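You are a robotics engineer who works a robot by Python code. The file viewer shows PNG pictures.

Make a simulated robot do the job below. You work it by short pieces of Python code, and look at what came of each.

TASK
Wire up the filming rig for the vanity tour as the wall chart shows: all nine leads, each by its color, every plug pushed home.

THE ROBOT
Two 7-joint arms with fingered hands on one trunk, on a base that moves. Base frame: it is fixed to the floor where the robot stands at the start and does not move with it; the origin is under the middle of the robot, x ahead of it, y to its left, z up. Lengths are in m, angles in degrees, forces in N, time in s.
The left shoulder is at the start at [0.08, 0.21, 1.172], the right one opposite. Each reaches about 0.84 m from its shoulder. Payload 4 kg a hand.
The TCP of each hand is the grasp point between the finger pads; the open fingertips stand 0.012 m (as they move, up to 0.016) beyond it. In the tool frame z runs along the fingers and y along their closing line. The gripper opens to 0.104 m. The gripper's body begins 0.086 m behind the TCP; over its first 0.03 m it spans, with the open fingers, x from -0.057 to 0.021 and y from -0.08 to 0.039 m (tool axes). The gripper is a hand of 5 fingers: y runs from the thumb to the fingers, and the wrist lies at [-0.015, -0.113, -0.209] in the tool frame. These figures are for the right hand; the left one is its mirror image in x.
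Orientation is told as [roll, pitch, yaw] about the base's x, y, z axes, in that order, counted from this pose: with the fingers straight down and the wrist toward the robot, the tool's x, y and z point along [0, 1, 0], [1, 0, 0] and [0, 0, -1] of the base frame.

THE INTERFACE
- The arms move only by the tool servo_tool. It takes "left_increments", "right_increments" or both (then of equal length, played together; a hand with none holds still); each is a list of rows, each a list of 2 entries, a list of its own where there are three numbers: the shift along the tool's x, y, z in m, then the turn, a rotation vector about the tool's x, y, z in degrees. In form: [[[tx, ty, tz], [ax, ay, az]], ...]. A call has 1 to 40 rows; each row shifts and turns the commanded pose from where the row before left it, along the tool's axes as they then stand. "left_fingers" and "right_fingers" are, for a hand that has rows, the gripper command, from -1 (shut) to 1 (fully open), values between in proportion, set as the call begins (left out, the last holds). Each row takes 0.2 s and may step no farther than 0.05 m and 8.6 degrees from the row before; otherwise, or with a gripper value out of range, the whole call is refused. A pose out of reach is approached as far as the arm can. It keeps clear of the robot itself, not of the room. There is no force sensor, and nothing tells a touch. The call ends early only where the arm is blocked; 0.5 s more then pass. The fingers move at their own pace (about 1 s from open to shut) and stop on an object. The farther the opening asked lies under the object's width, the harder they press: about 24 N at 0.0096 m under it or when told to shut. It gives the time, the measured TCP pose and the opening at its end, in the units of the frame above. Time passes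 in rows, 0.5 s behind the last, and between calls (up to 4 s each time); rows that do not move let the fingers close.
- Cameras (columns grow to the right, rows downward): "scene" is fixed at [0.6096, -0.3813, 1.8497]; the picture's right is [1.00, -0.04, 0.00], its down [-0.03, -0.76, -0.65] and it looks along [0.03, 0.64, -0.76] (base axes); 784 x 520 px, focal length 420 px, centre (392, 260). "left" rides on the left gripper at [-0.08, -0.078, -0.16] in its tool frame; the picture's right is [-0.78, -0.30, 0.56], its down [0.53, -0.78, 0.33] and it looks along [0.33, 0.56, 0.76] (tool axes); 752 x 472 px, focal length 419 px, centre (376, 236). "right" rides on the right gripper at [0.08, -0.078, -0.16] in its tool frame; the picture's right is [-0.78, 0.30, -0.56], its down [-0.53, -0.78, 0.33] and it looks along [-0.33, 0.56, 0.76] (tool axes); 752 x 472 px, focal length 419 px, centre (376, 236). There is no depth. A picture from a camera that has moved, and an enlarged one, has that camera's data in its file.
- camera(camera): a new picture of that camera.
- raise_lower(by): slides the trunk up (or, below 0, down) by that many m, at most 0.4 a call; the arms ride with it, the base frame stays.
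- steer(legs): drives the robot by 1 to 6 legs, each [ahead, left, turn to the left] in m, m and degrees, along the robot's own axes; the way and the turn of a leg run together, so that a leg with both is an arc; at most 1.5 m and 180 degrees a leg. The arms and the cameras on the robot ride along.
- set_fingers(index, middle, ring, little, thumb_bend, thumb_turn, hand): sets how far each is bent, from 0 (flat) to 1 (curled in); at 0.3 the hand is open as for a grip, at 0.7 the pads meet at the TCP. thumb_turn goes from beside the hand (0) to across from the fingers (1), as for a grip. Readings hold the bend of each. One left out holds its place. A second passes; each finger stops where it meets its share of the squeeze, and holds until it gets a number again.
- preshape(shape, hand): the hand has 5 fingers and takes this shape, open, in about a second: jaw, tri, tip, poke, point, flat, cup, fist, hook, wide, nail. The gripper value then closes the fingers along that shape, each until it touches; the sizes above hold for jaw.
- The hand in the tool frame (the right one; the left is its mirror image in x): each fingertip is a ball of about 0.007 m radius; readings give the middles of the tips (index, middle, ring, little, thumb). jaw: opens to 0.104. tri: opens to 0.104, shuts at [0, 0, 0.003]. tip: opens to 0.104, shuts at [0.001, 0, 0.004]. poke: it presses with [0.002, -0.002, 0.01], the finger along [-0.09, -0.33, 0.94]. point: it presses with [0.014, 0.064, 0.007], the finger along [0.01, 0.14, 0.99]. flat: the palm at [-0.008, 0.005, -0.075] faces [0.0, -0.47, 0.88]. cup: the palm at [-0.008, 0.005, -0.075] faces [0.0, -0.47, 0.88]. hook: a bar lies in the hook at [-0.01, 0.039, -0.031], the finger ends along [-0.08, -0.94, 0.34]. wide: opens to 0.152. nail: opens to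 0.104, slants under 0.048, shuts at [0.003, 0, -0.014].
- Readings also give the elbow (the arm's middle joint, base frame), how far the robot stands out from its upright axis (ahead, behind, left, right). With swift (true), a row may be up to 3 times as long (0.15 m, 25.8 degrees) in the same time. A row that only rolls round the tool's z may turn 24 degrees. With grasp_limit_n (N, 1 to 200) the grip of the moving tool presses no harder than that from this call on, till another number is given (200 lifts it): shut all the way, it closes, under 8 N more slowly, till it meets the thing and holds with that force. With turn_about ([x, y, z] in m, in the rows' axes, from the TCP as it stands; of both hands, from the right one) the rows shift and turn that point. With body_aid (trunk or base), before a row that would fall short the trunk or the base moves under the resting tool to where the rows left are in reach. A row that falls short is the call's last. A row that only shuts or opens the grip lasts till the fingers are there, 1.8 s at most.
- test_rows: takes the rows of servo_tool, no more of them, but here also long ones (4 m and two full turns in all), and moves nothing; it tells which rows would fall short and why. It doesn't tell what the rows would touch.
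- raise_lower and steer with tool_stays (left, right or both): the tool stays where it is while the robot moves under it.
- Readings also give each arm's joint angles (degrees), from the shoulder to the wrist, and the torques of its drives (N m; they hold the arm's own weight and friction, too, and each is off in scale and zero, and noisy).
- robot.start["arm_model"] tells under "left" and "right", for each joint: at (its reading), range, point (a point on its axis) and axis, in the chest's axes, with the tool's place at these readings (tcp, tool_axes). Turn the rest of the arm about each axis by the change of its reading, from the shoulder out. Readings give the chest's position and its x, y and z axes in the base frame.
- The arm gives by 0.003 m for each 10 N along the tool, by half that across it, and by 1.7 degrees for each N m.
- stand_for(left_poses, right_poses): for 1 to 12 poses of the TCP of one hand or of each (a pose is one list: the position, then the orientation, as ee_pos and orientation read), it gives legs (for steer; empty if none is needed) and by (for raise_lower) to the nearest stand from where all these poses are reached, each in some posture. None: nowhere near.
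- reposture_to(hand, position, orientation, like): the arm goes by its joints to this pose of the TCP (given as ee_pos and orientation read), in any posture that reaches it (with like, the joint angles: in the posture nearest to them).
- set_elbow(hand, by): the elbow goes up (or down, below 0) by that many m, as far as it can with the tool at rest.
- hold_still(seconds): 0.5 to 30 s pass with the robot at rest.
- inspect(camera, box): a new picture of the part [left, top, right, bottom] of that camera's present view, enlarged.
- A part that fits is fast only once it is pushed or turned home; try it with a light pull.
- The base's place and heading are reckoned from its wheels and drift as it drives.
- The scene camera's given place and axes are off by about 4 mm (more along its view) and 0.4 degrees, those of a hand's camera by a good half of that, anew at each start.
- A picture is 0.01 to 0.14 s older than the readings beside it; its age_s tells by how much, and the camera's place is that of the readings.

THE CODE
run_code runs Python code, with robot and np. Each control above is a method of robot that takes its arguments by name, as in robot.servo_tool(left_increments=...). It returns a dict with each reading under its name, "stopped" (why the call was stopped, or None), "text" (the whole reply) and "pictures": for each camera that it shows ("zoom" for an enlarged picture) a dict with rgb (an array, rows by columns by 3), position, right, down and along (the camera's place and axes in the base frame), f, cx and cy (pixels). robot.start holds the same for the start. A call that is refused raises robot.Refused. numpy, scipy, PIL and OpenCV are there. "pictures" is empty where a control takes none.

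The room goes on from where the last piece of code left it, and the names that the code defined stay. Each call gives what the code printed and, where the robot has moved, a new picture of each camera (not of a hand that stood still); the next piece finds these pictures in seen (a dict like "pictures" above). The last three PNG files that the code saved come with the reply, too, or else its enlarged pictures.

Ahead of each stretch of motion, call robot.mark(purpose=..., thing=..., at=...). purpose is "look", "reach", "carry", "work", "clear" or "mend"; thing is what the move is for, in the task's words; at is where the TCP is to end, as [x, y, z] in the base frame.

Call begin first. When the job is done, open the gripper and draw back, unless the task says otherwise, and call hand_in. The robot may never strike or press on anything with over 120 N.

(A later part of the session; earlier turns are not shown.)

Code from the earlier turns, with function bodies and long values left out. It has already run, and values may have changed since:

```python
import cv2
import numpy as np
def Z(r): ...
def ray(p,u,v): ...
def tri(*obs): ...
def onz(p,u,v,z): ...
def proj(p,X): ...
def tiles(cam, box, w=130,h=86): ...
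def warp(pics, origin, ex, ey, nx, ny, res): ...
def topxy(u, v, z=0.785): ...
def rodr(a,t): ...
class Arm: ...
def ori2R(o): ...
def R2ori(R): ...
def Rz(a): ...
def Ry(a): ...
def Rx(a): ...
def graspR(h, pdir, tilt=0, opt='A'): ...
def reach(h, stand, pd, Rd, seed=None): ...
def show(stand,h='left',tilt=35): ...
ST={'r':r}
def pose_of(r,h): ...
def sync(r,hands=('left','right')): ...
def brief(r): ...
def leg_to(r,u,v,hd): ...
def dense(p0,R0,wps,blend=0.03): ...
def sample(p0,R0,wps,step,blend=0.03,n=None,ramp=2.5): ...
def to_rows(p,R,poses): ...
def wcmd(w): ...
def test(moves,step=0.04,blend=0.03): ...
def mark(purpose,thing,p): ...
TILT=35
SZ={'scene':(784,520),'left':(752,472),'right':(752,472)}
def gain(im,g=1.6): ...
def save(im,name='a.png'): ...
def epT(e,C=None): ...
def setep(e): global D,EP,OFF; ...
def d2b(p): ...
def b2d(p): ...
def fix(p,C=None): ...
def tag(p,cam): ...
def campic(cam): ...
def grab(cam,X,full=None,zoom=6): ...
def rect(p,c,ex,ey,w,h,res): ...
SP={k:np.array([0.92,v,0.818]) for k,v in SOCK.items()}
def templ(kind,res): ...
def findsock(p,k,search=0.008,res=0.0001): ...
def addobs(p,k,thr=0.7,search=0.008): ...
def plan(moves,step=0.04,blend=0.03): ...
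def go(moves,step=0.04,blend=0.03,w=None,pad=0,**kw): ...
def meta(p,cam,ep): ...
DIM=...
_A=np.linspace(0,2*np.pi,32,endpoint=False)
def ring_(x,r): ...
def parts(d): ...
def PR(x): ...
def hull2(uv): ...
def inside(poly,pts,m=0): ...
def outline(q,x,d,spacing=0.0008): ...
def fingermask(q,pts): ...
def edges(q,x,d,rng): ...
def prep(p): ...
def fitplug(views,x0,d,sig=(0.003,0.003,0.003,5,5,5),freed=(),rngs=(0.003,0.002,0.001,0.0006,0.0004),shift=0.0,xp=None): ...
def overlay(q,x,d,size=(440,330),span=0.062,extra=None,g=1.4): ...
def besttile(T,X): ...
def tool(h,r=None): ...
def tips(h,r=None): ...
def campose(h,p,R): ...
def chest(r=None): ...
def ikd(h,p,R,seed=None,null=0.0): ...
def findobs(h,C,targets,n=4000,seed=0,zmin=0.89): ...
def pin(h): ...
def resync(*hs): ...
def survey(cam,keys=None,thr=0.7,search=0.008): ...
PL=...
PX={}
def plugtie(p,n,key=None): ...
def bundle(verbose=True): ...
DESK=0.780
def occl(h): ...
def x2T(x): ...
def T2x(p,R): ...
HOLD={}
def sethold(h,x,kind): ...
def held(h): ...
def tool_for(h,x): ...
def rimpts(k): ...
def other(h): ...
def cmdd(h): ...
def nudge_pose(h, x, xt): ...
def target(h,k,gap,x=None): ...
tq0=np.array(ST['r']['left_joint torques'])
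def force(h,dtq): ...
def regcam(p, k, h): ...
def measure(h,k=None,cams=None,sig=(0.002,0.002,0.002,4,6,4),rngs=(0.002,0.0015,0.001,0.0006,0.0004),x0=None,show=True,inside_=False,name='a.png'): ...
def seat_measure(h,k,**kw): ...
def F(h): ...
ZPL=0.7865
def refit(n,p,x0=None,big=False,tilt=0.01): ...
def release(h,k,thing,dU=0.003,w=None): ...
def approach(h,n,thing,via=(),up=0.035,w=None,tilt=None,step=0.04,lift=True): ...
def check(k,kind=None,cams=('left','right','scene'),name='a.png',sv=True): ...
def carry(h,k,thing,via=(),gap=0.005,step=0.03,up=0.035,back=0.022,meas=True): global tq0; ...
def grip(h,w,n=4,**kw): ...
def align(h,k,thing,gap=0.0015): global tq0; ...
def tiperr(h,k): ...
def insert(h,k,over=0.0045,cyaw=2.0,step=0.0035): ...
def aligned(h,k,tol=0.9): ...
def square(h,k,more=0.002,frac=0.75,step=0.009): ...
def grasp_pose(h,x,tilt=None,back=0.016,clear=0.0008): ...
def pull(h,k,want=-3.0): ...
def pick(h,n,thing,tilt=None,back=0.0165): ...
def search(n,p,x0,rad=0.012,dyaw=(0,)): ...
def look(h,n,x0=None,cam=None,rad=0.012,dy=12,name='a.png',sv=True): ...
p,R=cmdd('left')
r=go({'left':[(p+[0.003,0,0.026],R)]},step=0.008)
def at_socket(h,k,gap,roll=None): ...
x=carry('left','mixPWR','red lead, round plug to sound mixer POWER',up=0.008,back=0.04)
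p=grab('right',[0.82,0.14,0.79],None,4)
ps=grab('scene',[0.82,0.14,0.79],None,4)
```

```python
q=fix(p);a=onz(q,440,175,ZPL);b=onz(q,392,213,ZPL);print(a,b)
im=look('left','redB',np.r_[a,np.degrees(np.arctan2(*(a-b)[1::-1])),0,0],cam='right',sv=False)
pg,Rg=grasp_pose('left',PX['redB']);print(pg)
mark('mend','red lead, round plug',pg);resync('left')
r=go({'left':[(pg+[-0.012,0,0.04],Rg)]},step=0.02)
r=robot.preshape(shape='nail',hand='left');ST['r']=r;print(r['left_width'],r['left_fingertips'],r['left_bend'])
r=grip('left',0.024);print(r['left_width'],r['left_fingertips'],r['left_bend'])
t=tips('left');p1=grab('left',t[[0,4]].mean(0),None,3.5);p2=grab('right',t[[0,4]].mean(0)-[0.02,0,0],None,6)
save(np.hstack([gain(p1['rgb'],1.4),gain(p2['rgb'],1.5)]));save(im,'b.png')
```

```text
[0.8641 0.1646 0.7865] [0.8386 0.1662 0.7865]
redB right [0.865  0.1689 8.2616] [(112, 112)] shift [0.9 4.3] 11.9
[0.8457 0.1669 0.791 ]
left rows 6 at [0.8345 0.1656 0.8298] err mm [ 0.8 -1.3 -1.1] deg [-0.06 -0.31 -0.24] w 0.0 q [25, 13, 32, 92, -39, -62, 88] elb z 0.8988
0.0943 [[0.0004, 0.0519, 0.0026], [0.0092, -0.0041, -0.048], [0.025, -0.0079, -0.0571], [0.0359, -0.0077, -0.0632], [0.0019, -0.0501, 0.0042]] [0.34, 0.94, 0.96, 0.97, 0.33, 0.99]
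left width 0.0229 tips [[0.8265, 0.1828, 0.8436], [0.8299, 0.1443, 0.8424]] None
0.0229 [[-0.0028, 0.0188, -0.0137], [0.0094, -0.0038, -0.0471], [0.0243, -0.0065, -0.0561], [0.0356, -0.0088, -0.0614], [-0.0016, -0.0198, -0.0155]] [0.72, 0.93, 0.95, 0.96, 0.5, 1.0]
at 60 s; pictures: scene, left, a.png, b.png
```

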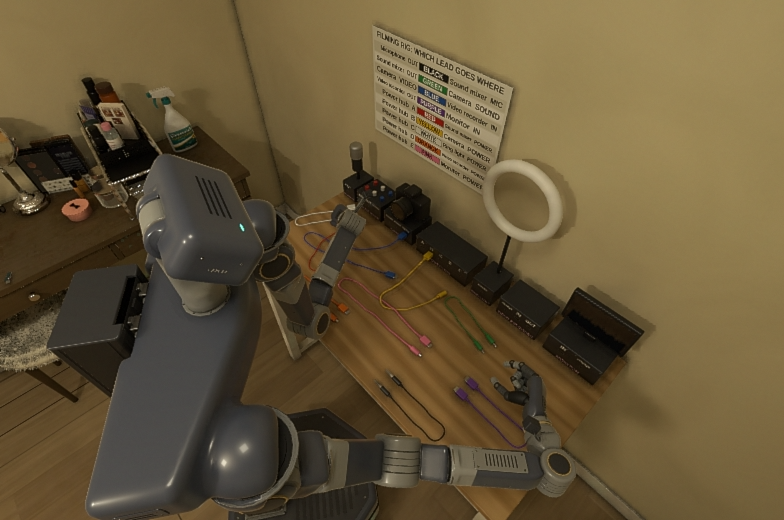

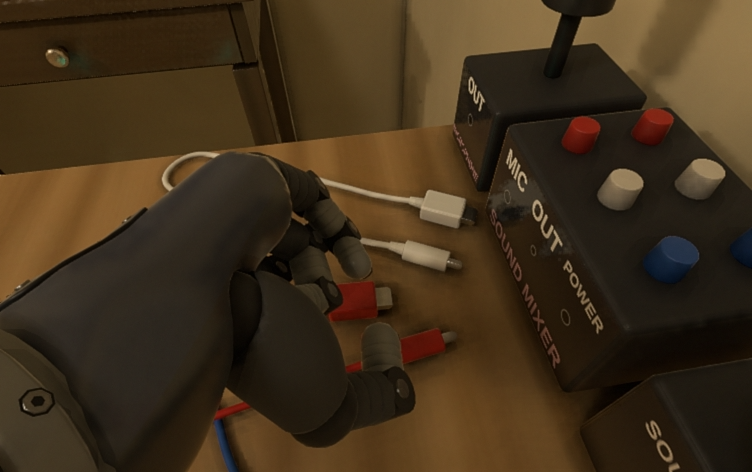

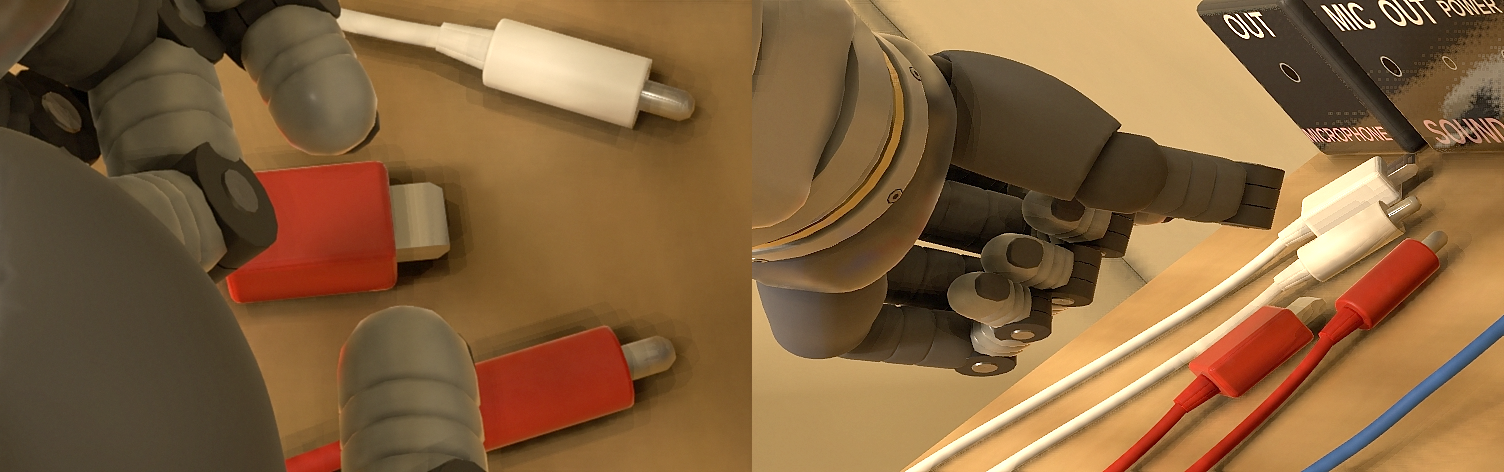

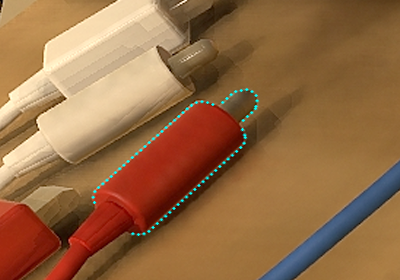

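```python
pt,Rt=tool('left');Lf=campic('left');q2=fix(p2);qL=fix(Lf)
def totool(X): return (Rt.T@(X-pt)).round(4)
X,e_=tri((qL,396,392),(q2,510,196));print('thumb IP',totool(X),e_,X)
def ony(q,u,v,y):
    o,d=ray(q,u,v);o=Rt.T@(o-pt);d=Rt.T@d;return (o+d*(y-o[1])/d[1]).round(4)
for nm,uv in dict(littlePIP=(238,368),littleDIP=(272,333),ringDIP=(312,300),midDIP=(358,255),palm=(70,355)).items():
    print(nm,[ (ony(q2,*uv,y).tolist(),round((pt+Rt@ony(q2,*uv,y))[2],4)) for y in(0.01,0.035)])
ps=grab('scene',t[[0,4]].mean(0),None,6)
big=cv2.resize(gain(p2['rgb'],1.6)[60:420,160:600],None,fx=2,fy=2,interpolation=cv2.INTER_CUBIC).copy()
for T_ in t:
    c=(proj(q2,T_)-[160,60])*2;cv2.circle(big,tuple(c.astype(int)),int(2*0.007*q2['f']/np.linalg.norm(T_-q2['position'])),(0,255,255),1,cv2.LINE_AA)
save(big);print(t)
```

```text
thumb IP [ 0.0002 -0.0385 -0.0162] [0.0009140518075586066, 0.0009140518075586571] [0.8306 0.1255 0.841 ]
littlePIP [([0.0546, 0.01, -0.0483], np.float64(0.8382)), ([0.0519, 0.035, -0.0368], np.float64(0.8316))]
littleDIP [([0.0438, 0.01, -0.0427], np.float64(0.8399)), ([0.0407, 0.035, -0.0309], np.float64(0.8333))]
ringDIP [([0.0329, 0.01, -0.0352], np.float64(0.84)), ([0.0296, 0.035, -0.0232], np.float64(0.8334))]
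midDIP [([0.0182, 0.01, -0.0269], np.float64(0.8418)), ([0.0143, 0.035, -0.0146], np.float64(0.8353))]
palm [([0.0584, 0.01, -0.0869], np.float64(0.8675)), ([0.0558, 0.035, -0.0765], np.float64(0.8618))]
[[0.8265 0.1828 0.8436]
 [0.8008 0.1554 0.8626]
 [0.784  0.1504 0.8612]
 [0.7721 0.1465 0.8589]
 [0.8299 0.1443 0.8424]]
at 60 s; pictures: a.png
```

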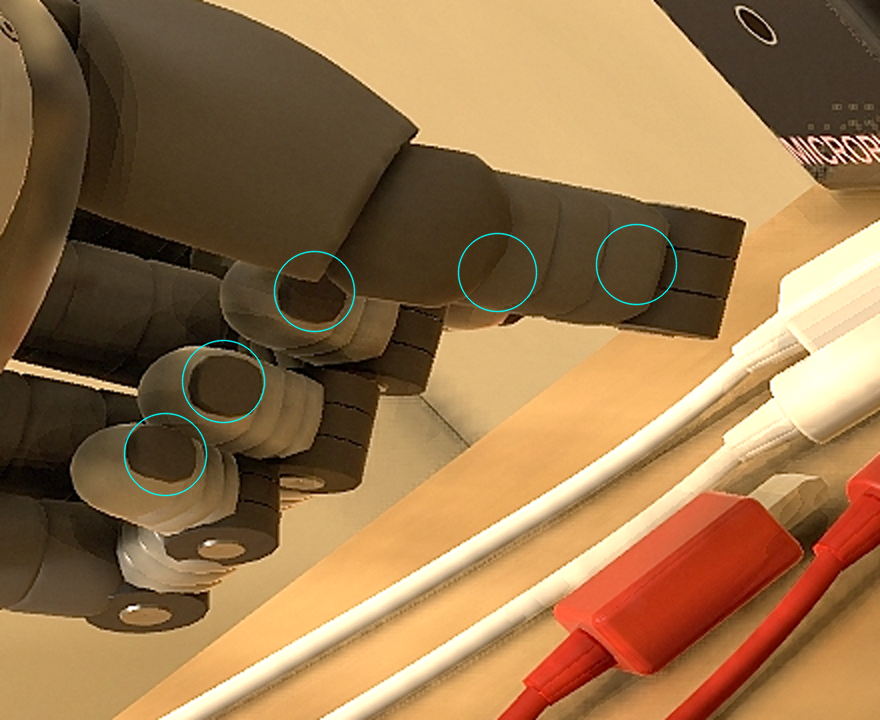

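```python
def grasp_pose(h,x,tilt=None,back=0.016,clear=0.0008,roll=0.0):
    R=Rz(x[3])@Rx(roll if h=='left' else -roll)@graspR(h,0,TILT if tilt is None else tilt);c=x[:3]+Rz(x[3])@np.array([-back,0,0]);c[2]=DESK+0.007+clear
    return c-R@pin(h),R
im=look('left','redU',sv=False)
mark('reach','red lead, flat plug',grasp_pose('left',PX['redU'])[0])
r=robot.preshape(shape='tip',hand='left');ST['r']=r
pg,Rg=grasp_pose('left',PX['redU']);resync('left')
r=go({'left':[(pg+[0,0,0.035],Rg)]},w={'left':0.031},step=0.02,pad=2)
save(np.hstack([look('left','redU',sv=False),look('left','redB',sv=False)]))
```

```text
redU left [ 0.806   0.2006 -2.1098] [(128, 75)] shift [-4.   8.3] -5.4
left rows 6 at [0.7864 0.2022 0.8251] err mm [-0.2 -0.1 -0.8] deg [0.01 0.3  0.25] w 0.0319 q [35, 7, 37, 99, -14, -56, 61] elb z 0.894
redU left [ 0.7967  0.1891 -3.4602] [(64, 46)] shift [ -9.2 -11.5] -1.4
redB left [0.8669 0.1663 8.1204] [(105, 98)] shift [ 1.9 -2.6] -0.1
at 63 s; pictures: scene, left, a.png
```

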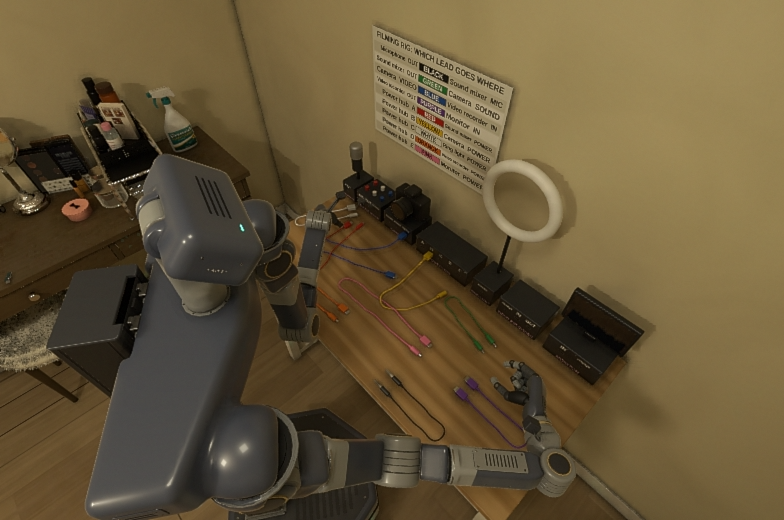

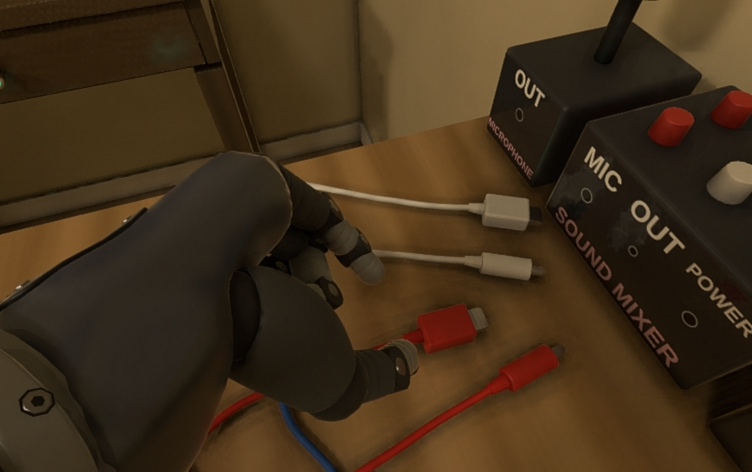

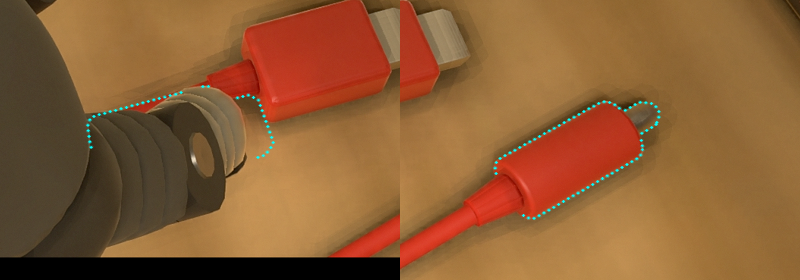

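```python
def cmask(im,col):
    h,s,v=[a.astype(float) for a in cv2.split(cv2.cvtColor(im,cv2.COLOR_RGB2HSV))];h*=2;s/=255;v/=255
    vm=np.median(v[v>0.02])
    return {'red':((h<13)|(h>350))&(s>0.68),'orange':(h>14)&(h<27.5)&(s>0.8),'yellow':(h>38)&(h<55)&(s>0.85),'green':(h>80)&(h<160)&(s>0.35),
      'blue':(h>195)&(h<245)&(s>0.25),'purple':(h>265)&(h<325)&(s>0.25),'pink':((h>335)|(h<10))&(s>0.35)&(s<0.68)&(v>vm*0.9),
      'white':(s<0.47)&(v>vm*1.12),'black':(v<vm*0.5)&(v>0.01)}[col]
def locate(n,cam,x0=None,rad=0.06,anydir=False):
    x0=np.array(PX[n] if x0 is None else x0,float);col=n.rstrip('UB12');kind=PL[n][0];c=np.r_[x0[:2],ZPL]+Rz(x0[3])@[-0.014,0,0]
    full=campic(cam);q=fix(full);dist=np.linalg.norm(c-q['position']);p=grab(cam,c,full,float(np.clip(SZ[cam][1]*dist/(419*(2*rad+0.06)),1.2,6)))
    if p is None:return None
    res=0.0005;im=rect(p,c,[0,-1,0],[-1,0,0],2*rad+0.08,2*rad+0.08,res);m=cmask(im,col).astype(np.uint8);N=im.shape[0]//2
    b=cv2.morphologyEx(m,cv2.MORPH_OPEN,cv2.getStructuringElement(cv2.MORPH_ELLIPSE,(21,21)));nn,lab,st,ce=cv2.connectedComponentsWithStats(b);out=[]
    for i in range(1,nn):
        X=c+np.array([-(ce[i][1]-N),-(ce[i][0]-N),0])*res;ys,xs_=np.nonzero(lab==i);P=np.stack([-(ys-N),-(xs_-N)],1)*res+c[:2]
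        yy,xx=np.nonzero(m&(lab==0));Q=np.stack([-(yy-N),-(xx-N)],1)*res+c[:2]-X[:2];rr=np.linalg.norm(Q,axis=1);Q=Q[(rr>0.019)&(rr<0.028)]
        yaw=np.degrees(np.arctan2(*(-Q.mean(0))[::-1])) if len(Q)>20 else x0[3]
        if not anydir and abs((yaw-x0[3]+180)%360-180)>60:yaw=x0[3]
        out.append((np.linalg.norm(X-c),X,yaw,st[i][4]*res*res*1e6))
    out=[o for o in sorted(out,key=lambda a:a[0]) if o[0]<rad*1.3]
    print(n,cam,'blobs',[(o[1][:2].round(3).tolist(),round(o[2]),round(o[3])) for o in out])
    return [np.r_[o[1]+Rz(o[2])@[0.014,0,0],o[2],0,0] for o in out]
def find(h,n,cam=None,x0=None,rad=0.05,anydir=False,sv=True,idx=0):
    cam=cam or h;c=locate(n,cam,x0,rad,anydir)
    return look(h,n,c[idx] if c else x0,cam,rad=0.008,sv=sv)
find('left','redU',x0=[0.83,0.19,0,0,0,0],rad=0.03)
```

```text
redU left blobs [([0.821, 0.198], -4, 639)]
redU left [ 0.8354  0.1973 -3.1996] [(126, 121)] shift [ 0.  -0.2] 0.7
at 63 s; pictures: a.png
```

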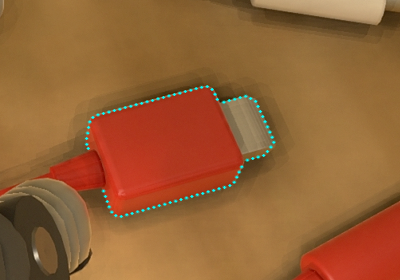

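```python
def descend(h,n,thing,tilt=None,back=0.0165,clear=0.0,roll=0.0):
    global tq0
    x=PX[n];pg,Rg=grasp_pose(h,x,tilt,back,clear,roll);resync(h);mark('reach',thing,pg);p0,_=tool(h);tq0=np.array(ST['r'][h+'_joint torques'])
    r=go({h:[(np.r_[pg[:2],min(p0[2],pg[2]+0.02)],Rg),(pg,Rg)]},step=0.016,blend=0.008)
    print('tips',tips(h)[[0,4]].round(4).tolist(),'F',F(h));return r
def close(h,n,lim=200,nrows=4):
    grip(h,0.0,nrows,grasp_limit_n=lim);sethold(h,PX[n],PL[n][0])
    return measure(h,None,cams=(h,),sig=(0.002,0.002,0.0004,4,1,1),rngs=(0.003,0.002,0.001,0.0006,0.0004),name='g.png')
r=descend('left','redU','red lead, flat plug')
t=tips('left');p2=grab('right',t[4],None,6);q2=fix(p2)
big=gain(p2['rgb'],1.6).copy()
for T_ in t[[0,4]]:
    c=proj(q2,T_);cv2.circle(big,tuple(c.astype(int)),int(0.007*q2['f']/np.linalg.norm(T_-q2['position'])),(0,255,255),1,cv2.LINE_AA)
save(cv2.resize(big[136:336,176:536],None,fx=2.5,fy=2.5,interpolation=cv2.INTER_CUBIC),'b.png')
x=close('left','redU')
```

```text
left rows 6 at [0.8153 0.1991 0.7924] err mm [-0.3 -0.3  2.3] deg [ 0.09 -0.21  0.04] w 0.0327 q [34, 10, 36, 90, -16, -49, 64] elb z 0.8942
tips [[0.8193, 0.2225, 0.788], [0.8168, 0.1757, 0.7908]] F [ 1.2  0.5 -2.3]
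left width 0.014 tips [[0.8181, 0.2121, 0.7884], [0.8183, 0.1848, 0.7912]] None

plug [ 0.8353  0.197   0.7878 -2.1536  0.1683 -0.4351] [(91, 80)] vs guess [-0.1 -0.3  1.3  1.   0.2 -0.4]
at 67 s; pictures: scene, left, b.png, g.png
```

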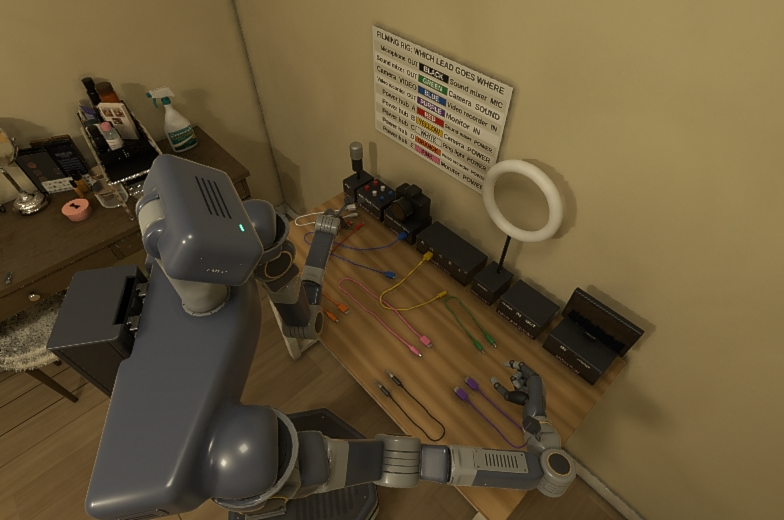

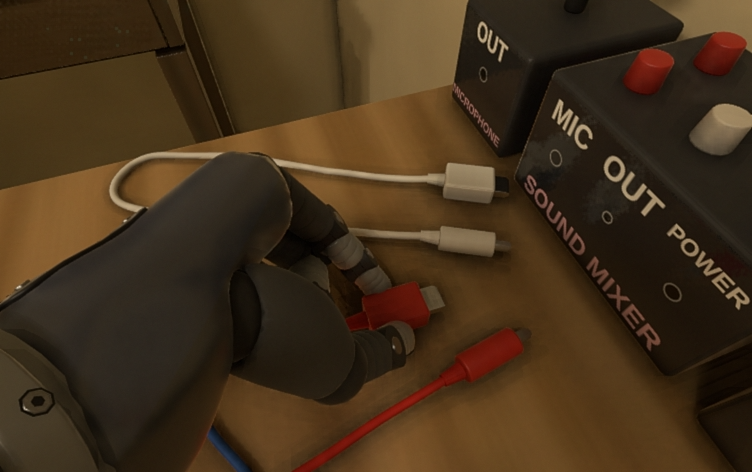

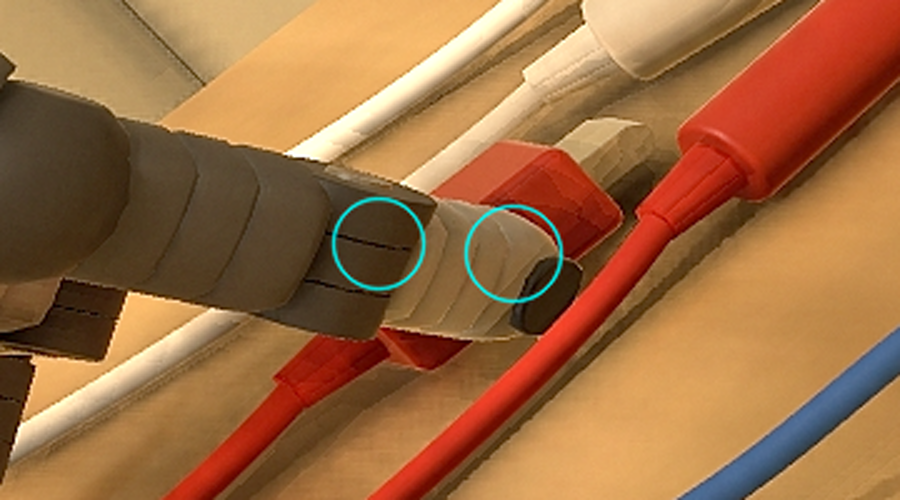

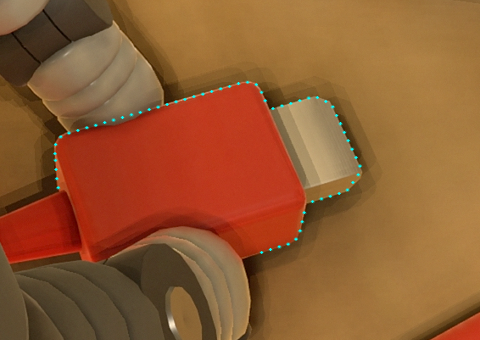

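```python
Rm=graspR('left',0,TILT)
x=carry('left','A','red lead, flat plug to power hub A',via=[([0.82,0.14,0.87],Rm),([0.83,-0.03,0.87],Rm),([0.85,-0.072,0.84],Rm)],up=0.04,step=0.035)
if ST['r']['left_width']>0.008: x=align('left','A','red lead, flat plug into power hub A')
```

```text
left rows 14 at [ 0.8849 -0.0734  0.8248] err mm [-1.   1.1  0.2] deg [-0.33  0.23 -0.05] w 0.0139 q [4, 17, 15, 87, -49, -80, 113] elb z 0.9003
 left reg [-0.1 -0.1] mm (0.94) right reg [-1.1  0.7] mm (0.80)
plug [ 0.905  -0.0736  0.8194 -0.4927 -0.2847 -1.1694] [(96, 85), (59, 55)] vs guess [-0.   1.3 -1.  -0.4 -0.1 -0.8]
  tip - socket mm [-6.03  2.27 -0.88] body gap 15.03
left rows 1 at [ 0.8898 -0.0769  0.8265] err mm [-0.6  0.2  1.2] deg [-0.1   0.1  -0.05] w 0.0139 q [3, 18, 15, 85, -51, -81, 114] elb z 0.9042
 left reg [ 0.7 -0.2] mm (0.37) right reg [-1.2  0.7] mm (0.56)
plug [ 0.9101 -0.0763  0.8208 -0.2155  0.7266 -0.7555] [(95, 82), (59, 49)] vs guess [ 0.2  0.6 -0.5 -0.2  0.6 -1. ]
  tip - socket mm [-0.9  -0.36  0.61] body gap 9.9
at 71 s; pictures: scene, left, a.png
```

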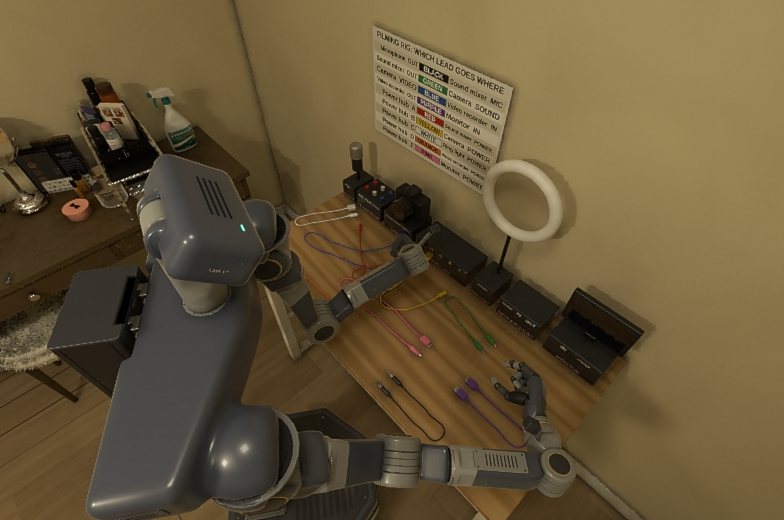

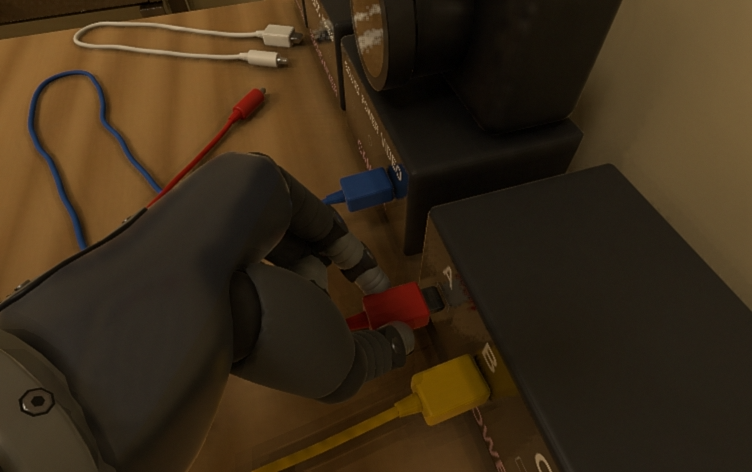

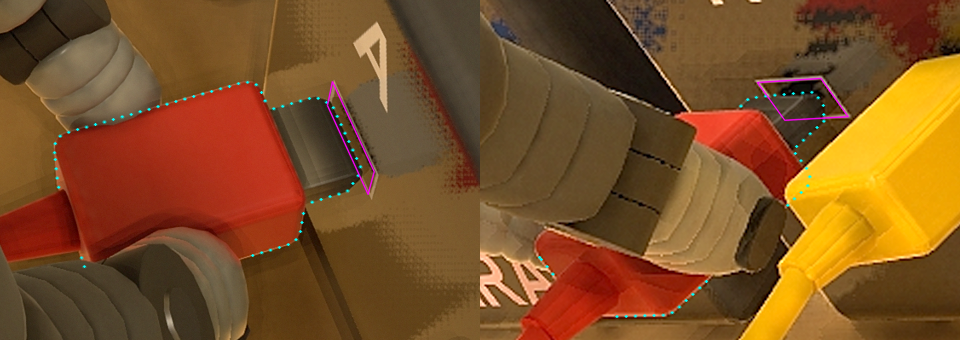

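```python
x=insert('left','A',over=0.0055,cyaw=5.0,step=0.004)
```

```text
left rows 12 at [ 0.9022 -0.079   0.8256] err mm [-3.9 -0.3  0.5] deg [-0.06  0.06 -0.04] w 0.013 q [3, 24, 15, 78, -54, -84, 118] elb z 0.9135
F [ 9.7 -0.4 -0.1]
 left reg None mm (0.00) right reg [-1.6  0.5] mm (0.00)
plug [ 0.9194 -0.0762  0.8202  3.3059 -1.3925  2.2171] [(55, 42), (39, 37)] vs guess [-0.1 -0.2 -0.1  3.3 -1.4  2.2]
  tip - socket mm [ 8.33  0.3  -0.33] body gap 0.65
at 74 s; pictures: scene, left, b.png
```

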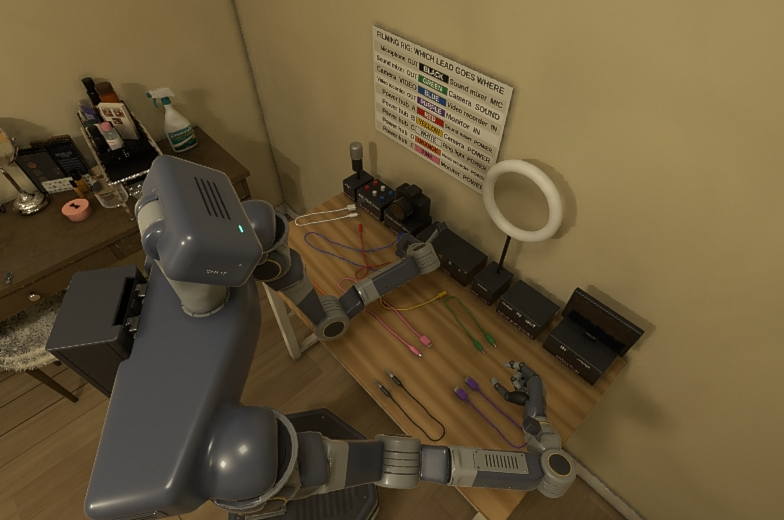

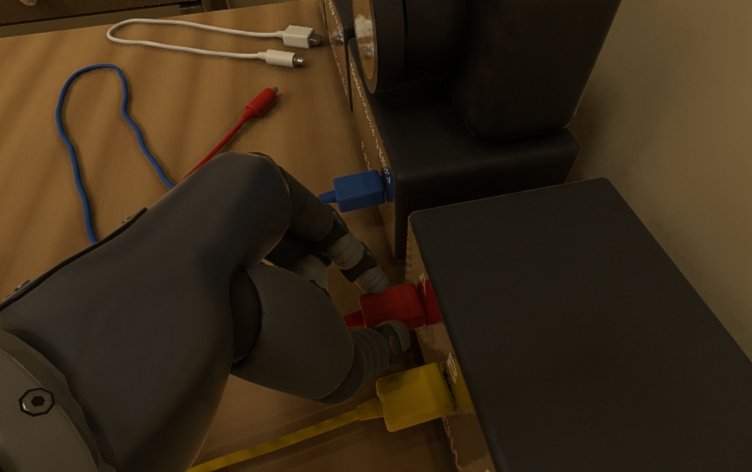

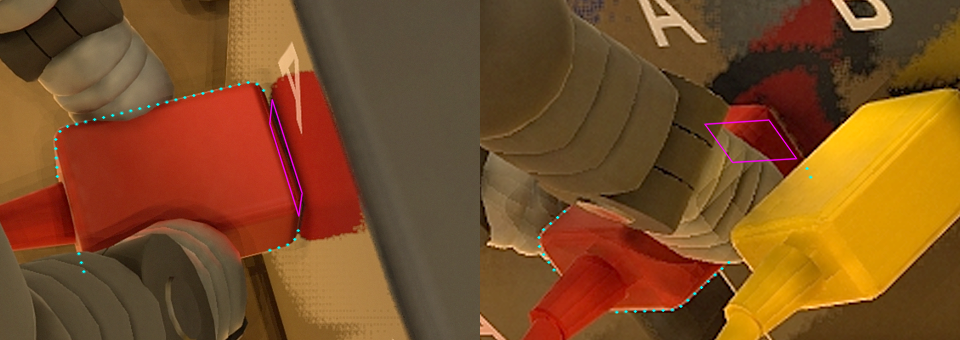

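```python
def pull(h,k,want=-3.0):
    x=ST['x'];xt=x.copy();xt[3]=0;xt[4]*=0.5;xt[1]=SP[k][1];p,R=nudge_pose(h,x,xt);f=F(h)[0];d=float(np.clip((f-want)/1.7,2,12))*0.001
    xt[3]=-(1 if h=='left' else -1)*0.15*f;p2,R2=nudge_pose(h,x,xt)
    r=go({h:([(p,R)] if abs(x[3])>1.5 else [])+[(p2-[d,0,0],R2)]},step=0.009,blend=0.001,pad=1);print('pull F',F(h))
    x=seat_measure(h,k,name='b.png');return (SP[k][0]-x[0])<0.0012
find('left','redB',rad=0.04,x0=[0.86,0.15,0,30,0,0],anydir=True)
if pull('left','A'):
    r=release('left','A','red lead, flat plug',dU=0.002,w=0.025)
    r=approach('left','redB','red lead, round plug',w=0.025)
    find('left','redB',rad=0.02)
```

```text
redB left blobs [([0.846, 0.156], 52, 644)]
redB left [ 0.8554  0.1678 51.0132] [(96, 95)] shift [1.  0.3] -0.7
left rows 6 at [ 0.8993 -0.0758  0.8248] err mm [ 0.9  1.3 -0.1] deg [-0.14  0.06 -0.01] w 0.0129 q [4, 20, 15, 82, -52, -80, 115] elb z 0.9045
pull F [-3.   0.2 -0.4]
 left reg [-0.2  0.2] mm (0.00) right reg [ 0.7 -0.5] mm (0.00)
plug [ 0.9202 -0.0763  0.8204  1.8881  1.0587 -1.7281] [(50, 41), (37, 32)] vs guess [ 0.7 -0.4  0.1  1.9  1.1 -1.7]
  tip - socket mm [ 9.17 -0.07  0.27] body gap -0.18
left rows 1 at [ 0.8998 -0.0757  0.825 ] err mm [-0.6  1.4  0.1] deg [-0.14  0.16  0.1 ] w 0.0248 q [4, 20, 15, 82, -52, -80, 115] elb z 0.9067
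left rows 12 at [0.8448 0.1528 0.825 ] err mm [ 2.4 -0.5 -0.9] deg [-0.09  0.2  -0.38] w 0.0264 q [24, 35, 28, 65, -64, -91, 132] elb z 0.9385
redB left blobs []
redB left [ 0.8582  0.1675 51.3321] [(72, 70)] shift [ 2.8 -0.3] 0.3
at 79 s; pictures: scene, left, b.png, a.png
```

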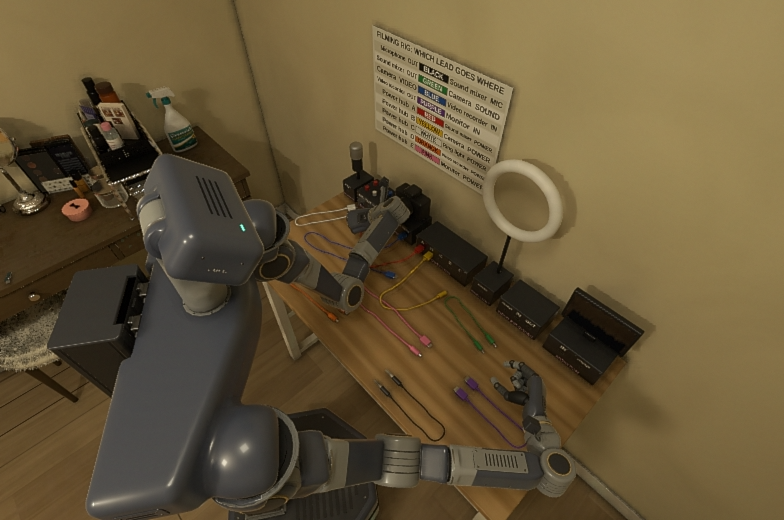

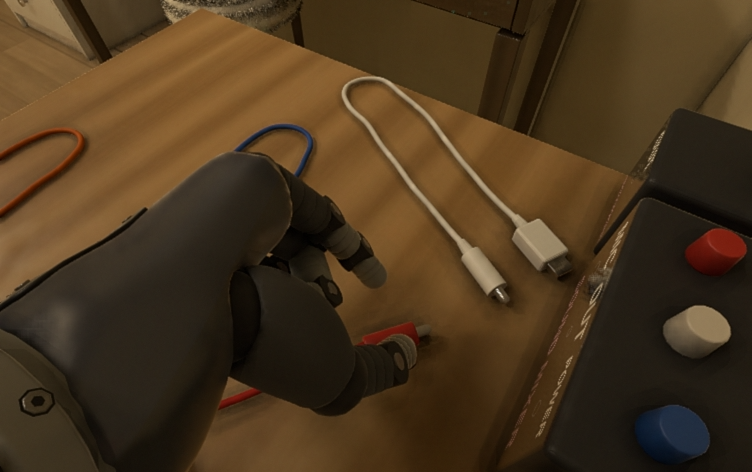

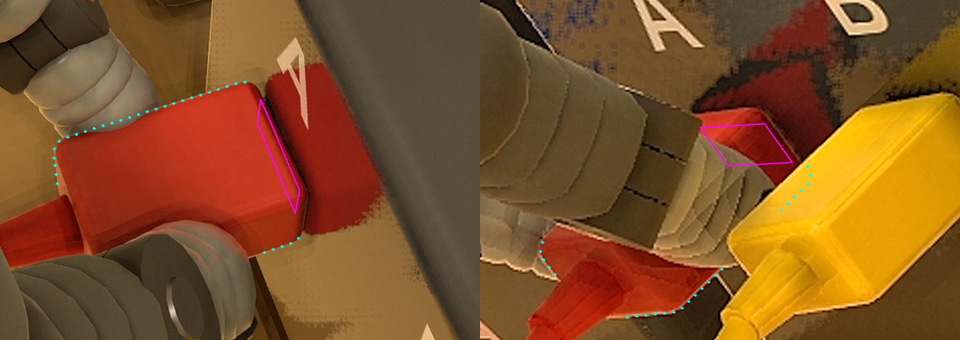

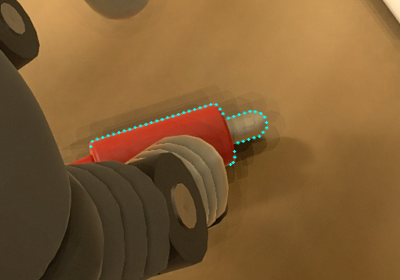

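```python
print(ST['r']['left_fingertips'])
r=descend('left','redB','red lead, round plug',clear=-0.002,roll=3.0)
def sideview(h,X,name='b.png',x=None,kind='bar'):
    t=tips(h);p2=grab(other(h),X,None,6);q2=prep(p2)
    ex=[T_+0.007*(np.outer(np.cos(_A),q2['right'])+np.outer(np.sin(_A),q2['down'])) for T_ in t[[0,4]]]
    save(overlay(q2,x,DIM[kind],(640,420),0.085,ex,1.7),name)
sideview('left',PX['redB'][:3],x=PX['redB']);print(r['left_fingertips'])
look('left','redB',rad=0.004,dy=4)
```

```text
[[0.0005, 0.0198, 0.0046], [0.0088, -0.0035, -0.0475], [0.0251, -0.007, -0.0549], [0.0363, -0.0084, -0.0614], [0.0, -0.0211, 0.0033]]
left rows 5 at [0.8447 0.1512 0.792 ] err mm [-0.4 -1.3  3.9] deg [ 0.19 -1.05 -0.03] w 0.0271 q [25, 35, 27, 57, -66, -89, 139] elb z 0.9371
tips [[0.8306, 0.1654, 0.7888], [0.8619, 0.1422, 0.7897]] F [-0.3  1.7 -5.6]
[[0.0005, 0.0198, 0.0046], [0.0088, -0.0035, -0.0475], [0.0251, -0.007, -0.0549], [0.0363, -0.0084, -0.0614], [-0.0021, -0.0191, 0.0035]]
redB left [ 0.8582  0.166  51.5468] [(102, 102)] shift [ 0.1 -1.6] 0.2
at 81 s; pictures: scene, left, b.png, a.png
```

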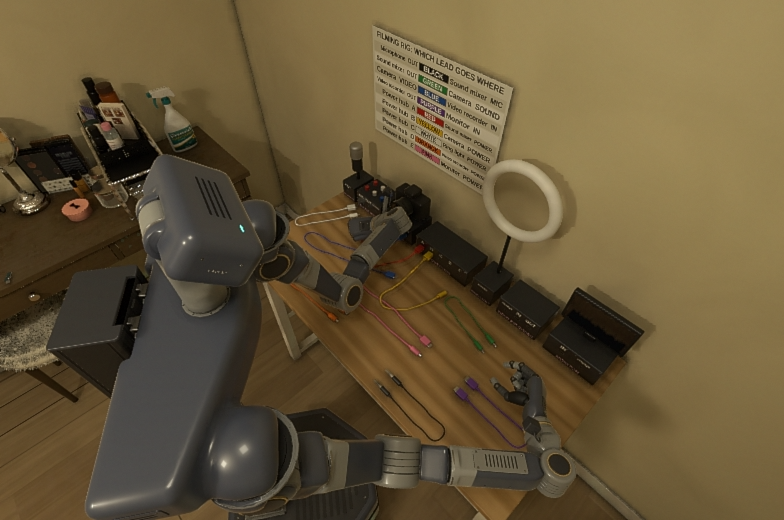

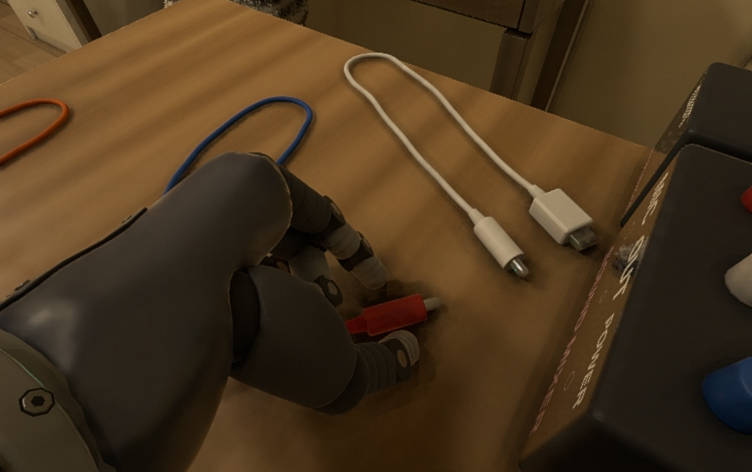

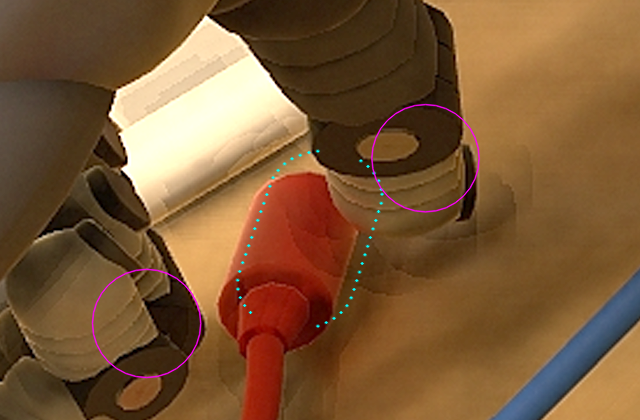

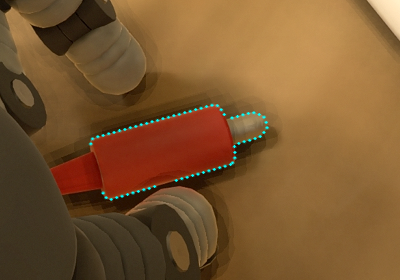

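```python
x=close('left','redB',lim=8,nrows=5);print(ST['r']['left_fingertips'])
sideview('left',x[:3],'a.png',x)
p,R=cmdd('left');mark('carry','red lead, round plug to sound mixer POWER',SP['mixPWR']-[0.03,0,0])
r=go({'left':[(p+[0,0,0.024],R)]},step=0.007);print(r['left_fingertips'],r['left_bend'])
x=measure('left',None,cams=('left',),rngs=(0.003,0.002,0.001,0.0006,0.0004),sig=(0.002,0.002,0.003,5,2,1),name='g.png');print(tips('left')[[0,4]])
sideview('left',x[:3],'b.png',x)
```

```text
left width 0.0072 tips [[0.8406, 0.1584, 0.7904], [0.8567, 0.1454, 0.7916]] None

plug [ 0.8596  0.1641  0.7867 54.4774 -0.173  -0.0371] [(76, 67)] vs guess [ 1.4 -1.9  0.2  2.9 -0.2 -0. ]
[[-0.0016, 0.0068, 0.0043], [0.0087, -0.0028, -0.0574], [0.025, -0.006, -0.0642], [0.0357, -0.007, -0.0689], [-0.0027, -0.0138, 0.0026]]
left rows 6 at [0.8436 0.1527 0.8129] err mm [-1.4  0.2  0.8] deg [ 0.12 -0.48 -0.02] w 0.0054 q [25, 35, 27, 60, -66, -91, 136] elb z 0.9394
[[-0.0015, 0.0084, 0.0041], [0.0082, -0.0039, -0.0552], [0.025, -0.005, -0.0619], [0.0368, -0.0062, -0.0681], [-0.0008, -0.0144, 0.0041]] [0.68, 0.98, 1.0, 1.0, 0.66, 1.0]

plug [ 0.859   0.1643  0.8052 49.7541 -0.7561  0.1537] [(76, 66)] vs guess [-0.6 -1.3 -1.6 -4.7 -0.2 -0.2]
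[[0.8392 0.1608 0.8109]
 [0.8566 0.1461 0.8094]]
at 85 s; pictures: scene, left, a.png, g.png, b.png
```

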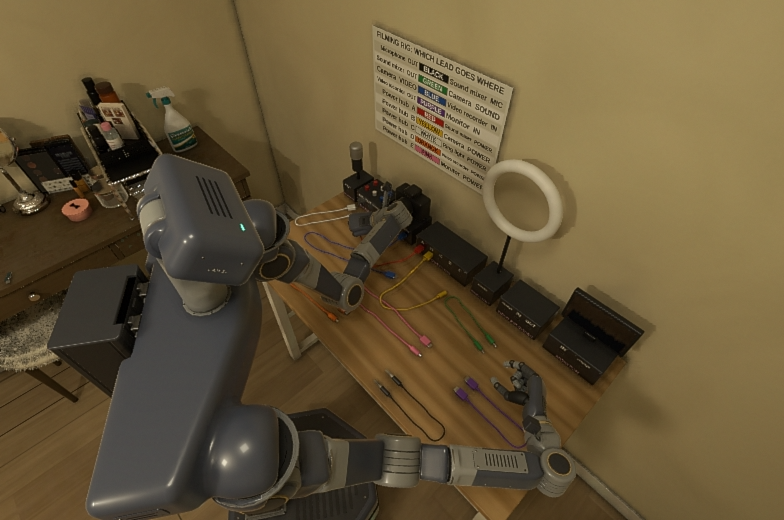

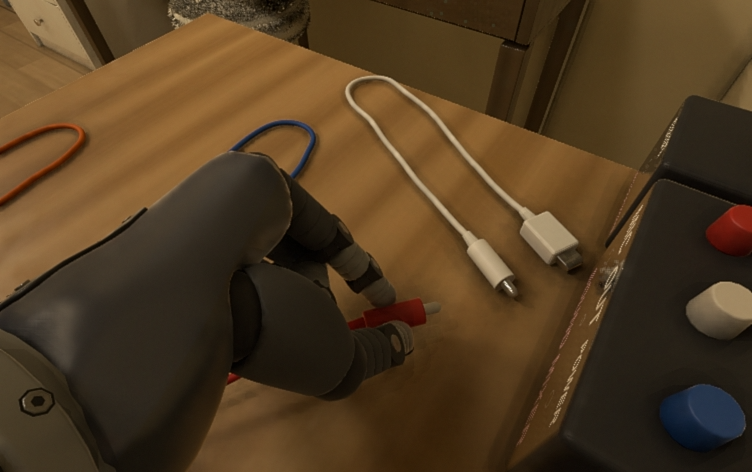

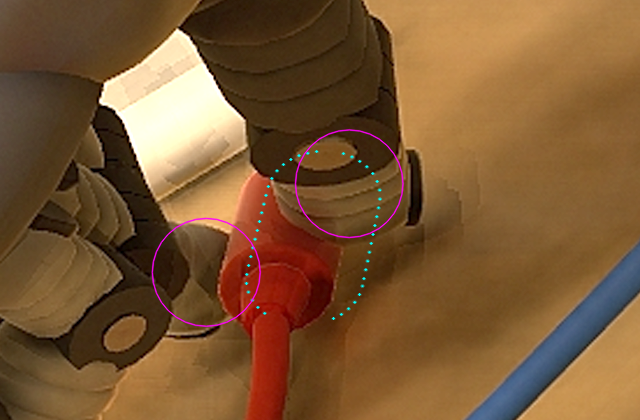

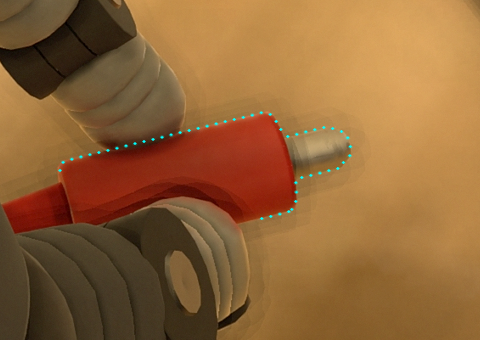

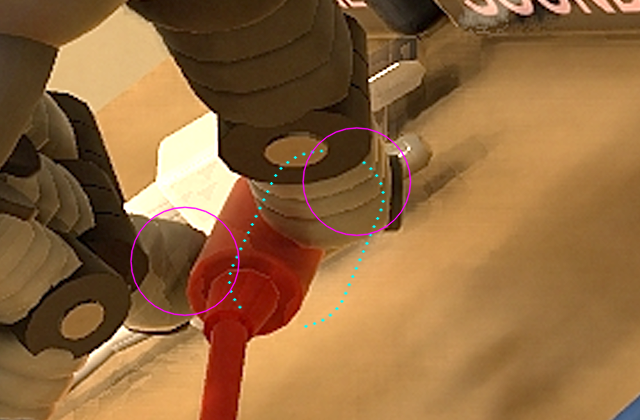

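```python
a=np.array(r['left_fingertips'])[[0,4]]
r=robot.hold_still(seconds=2.0);ST['r']=r;print(r['clock'],r['left_width'],np.array(r['left_fingertips'])[[0,4]],a)
x=measure('left',None,cams=('left',),rngs=(0.002,0.001,0.0006,0.0004),sig=(0.002,0.002,0.003,5,2,1),name='g.png');print(tips('left')[[0,4]])
sideview('left',x[:3],'b.png',x)
```

```text
86.5 0.0078 [[-0.0015  0.0084  0.0041]
 [-0.0018 -0.0143  0.003 ]] [[-0.0015  0.0084  0.0041]
 [-0.0008 -0.0144  0.0041]]

plug [ 0.8583  0.1653  0.8066 53.4247  0.0554 -0.1301] [(76, 67)] vs guess [-0.6  0.9  1.7  3.7  0.8 -0.3]
[[0.8391 0.1608 0.8106]
 [0.8566 0.1463 0.8106]]
at 87 s; pictures: scene, g.png, b.png
```

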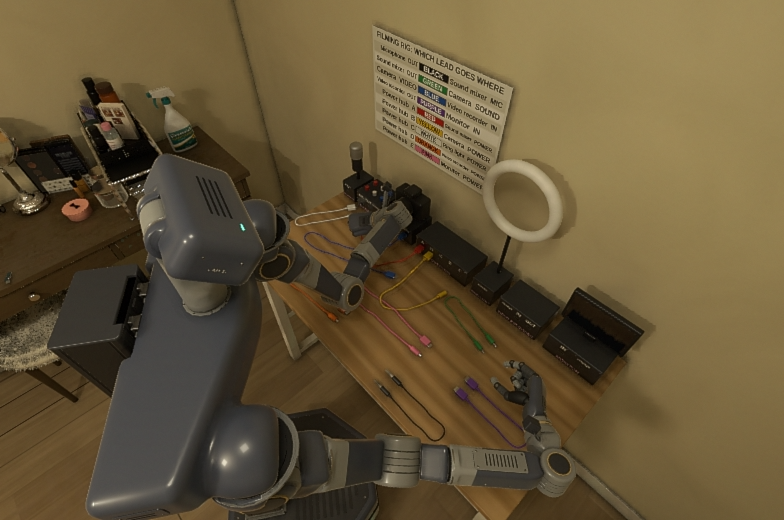

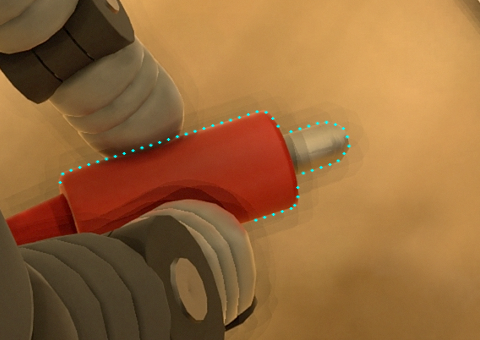

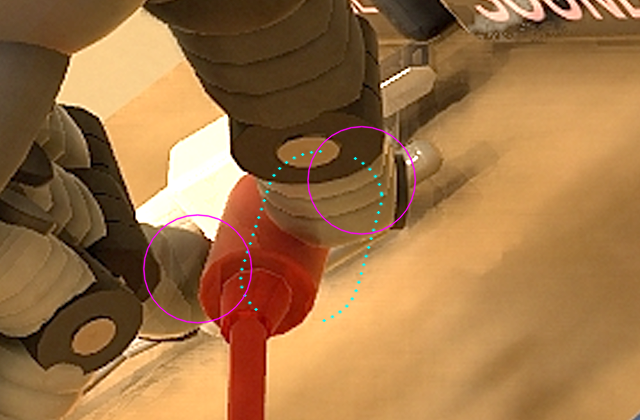

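```python
x=carry('left','mixPWR','red lead, round plug to sound mixer POWER',up=0.01,back=0.025,step=0.025);print(ST['r']['left_fingertips'])
```

```text
left rows 16 at [0.888  0.1599 0.8262] err mm [ 0.9  1.5 -0.1] deg [-0.28  0.55  0.45] w 0.0077 q [32, 19, 26, 85, -32, -56, 78] elb z 0.908
 left reg [-0.2  0.3] mm (0.93) right reg None mm (0.23)
plug [ 0.9063  0.1584  0.8179  7.5858 -9.1822  0.3782] [(70, 45), (74, 39)] vs guess [-0.5  2.8 -2.1  7.1 -8.6  0.8]
  tip - socket mm [-4.87  5.56 -3.78] body gap 13.68
[[-0.0015, 0.0084, 0.0041], [0.0081, -0.0037, -0.0542], [0.025, -0.005, -0.0619], [0.0367, -0.0055, -0.0683], [-0.0033, -0.0138, 0.0026]]
at 90 s; pictures: scene, left, a.png
```

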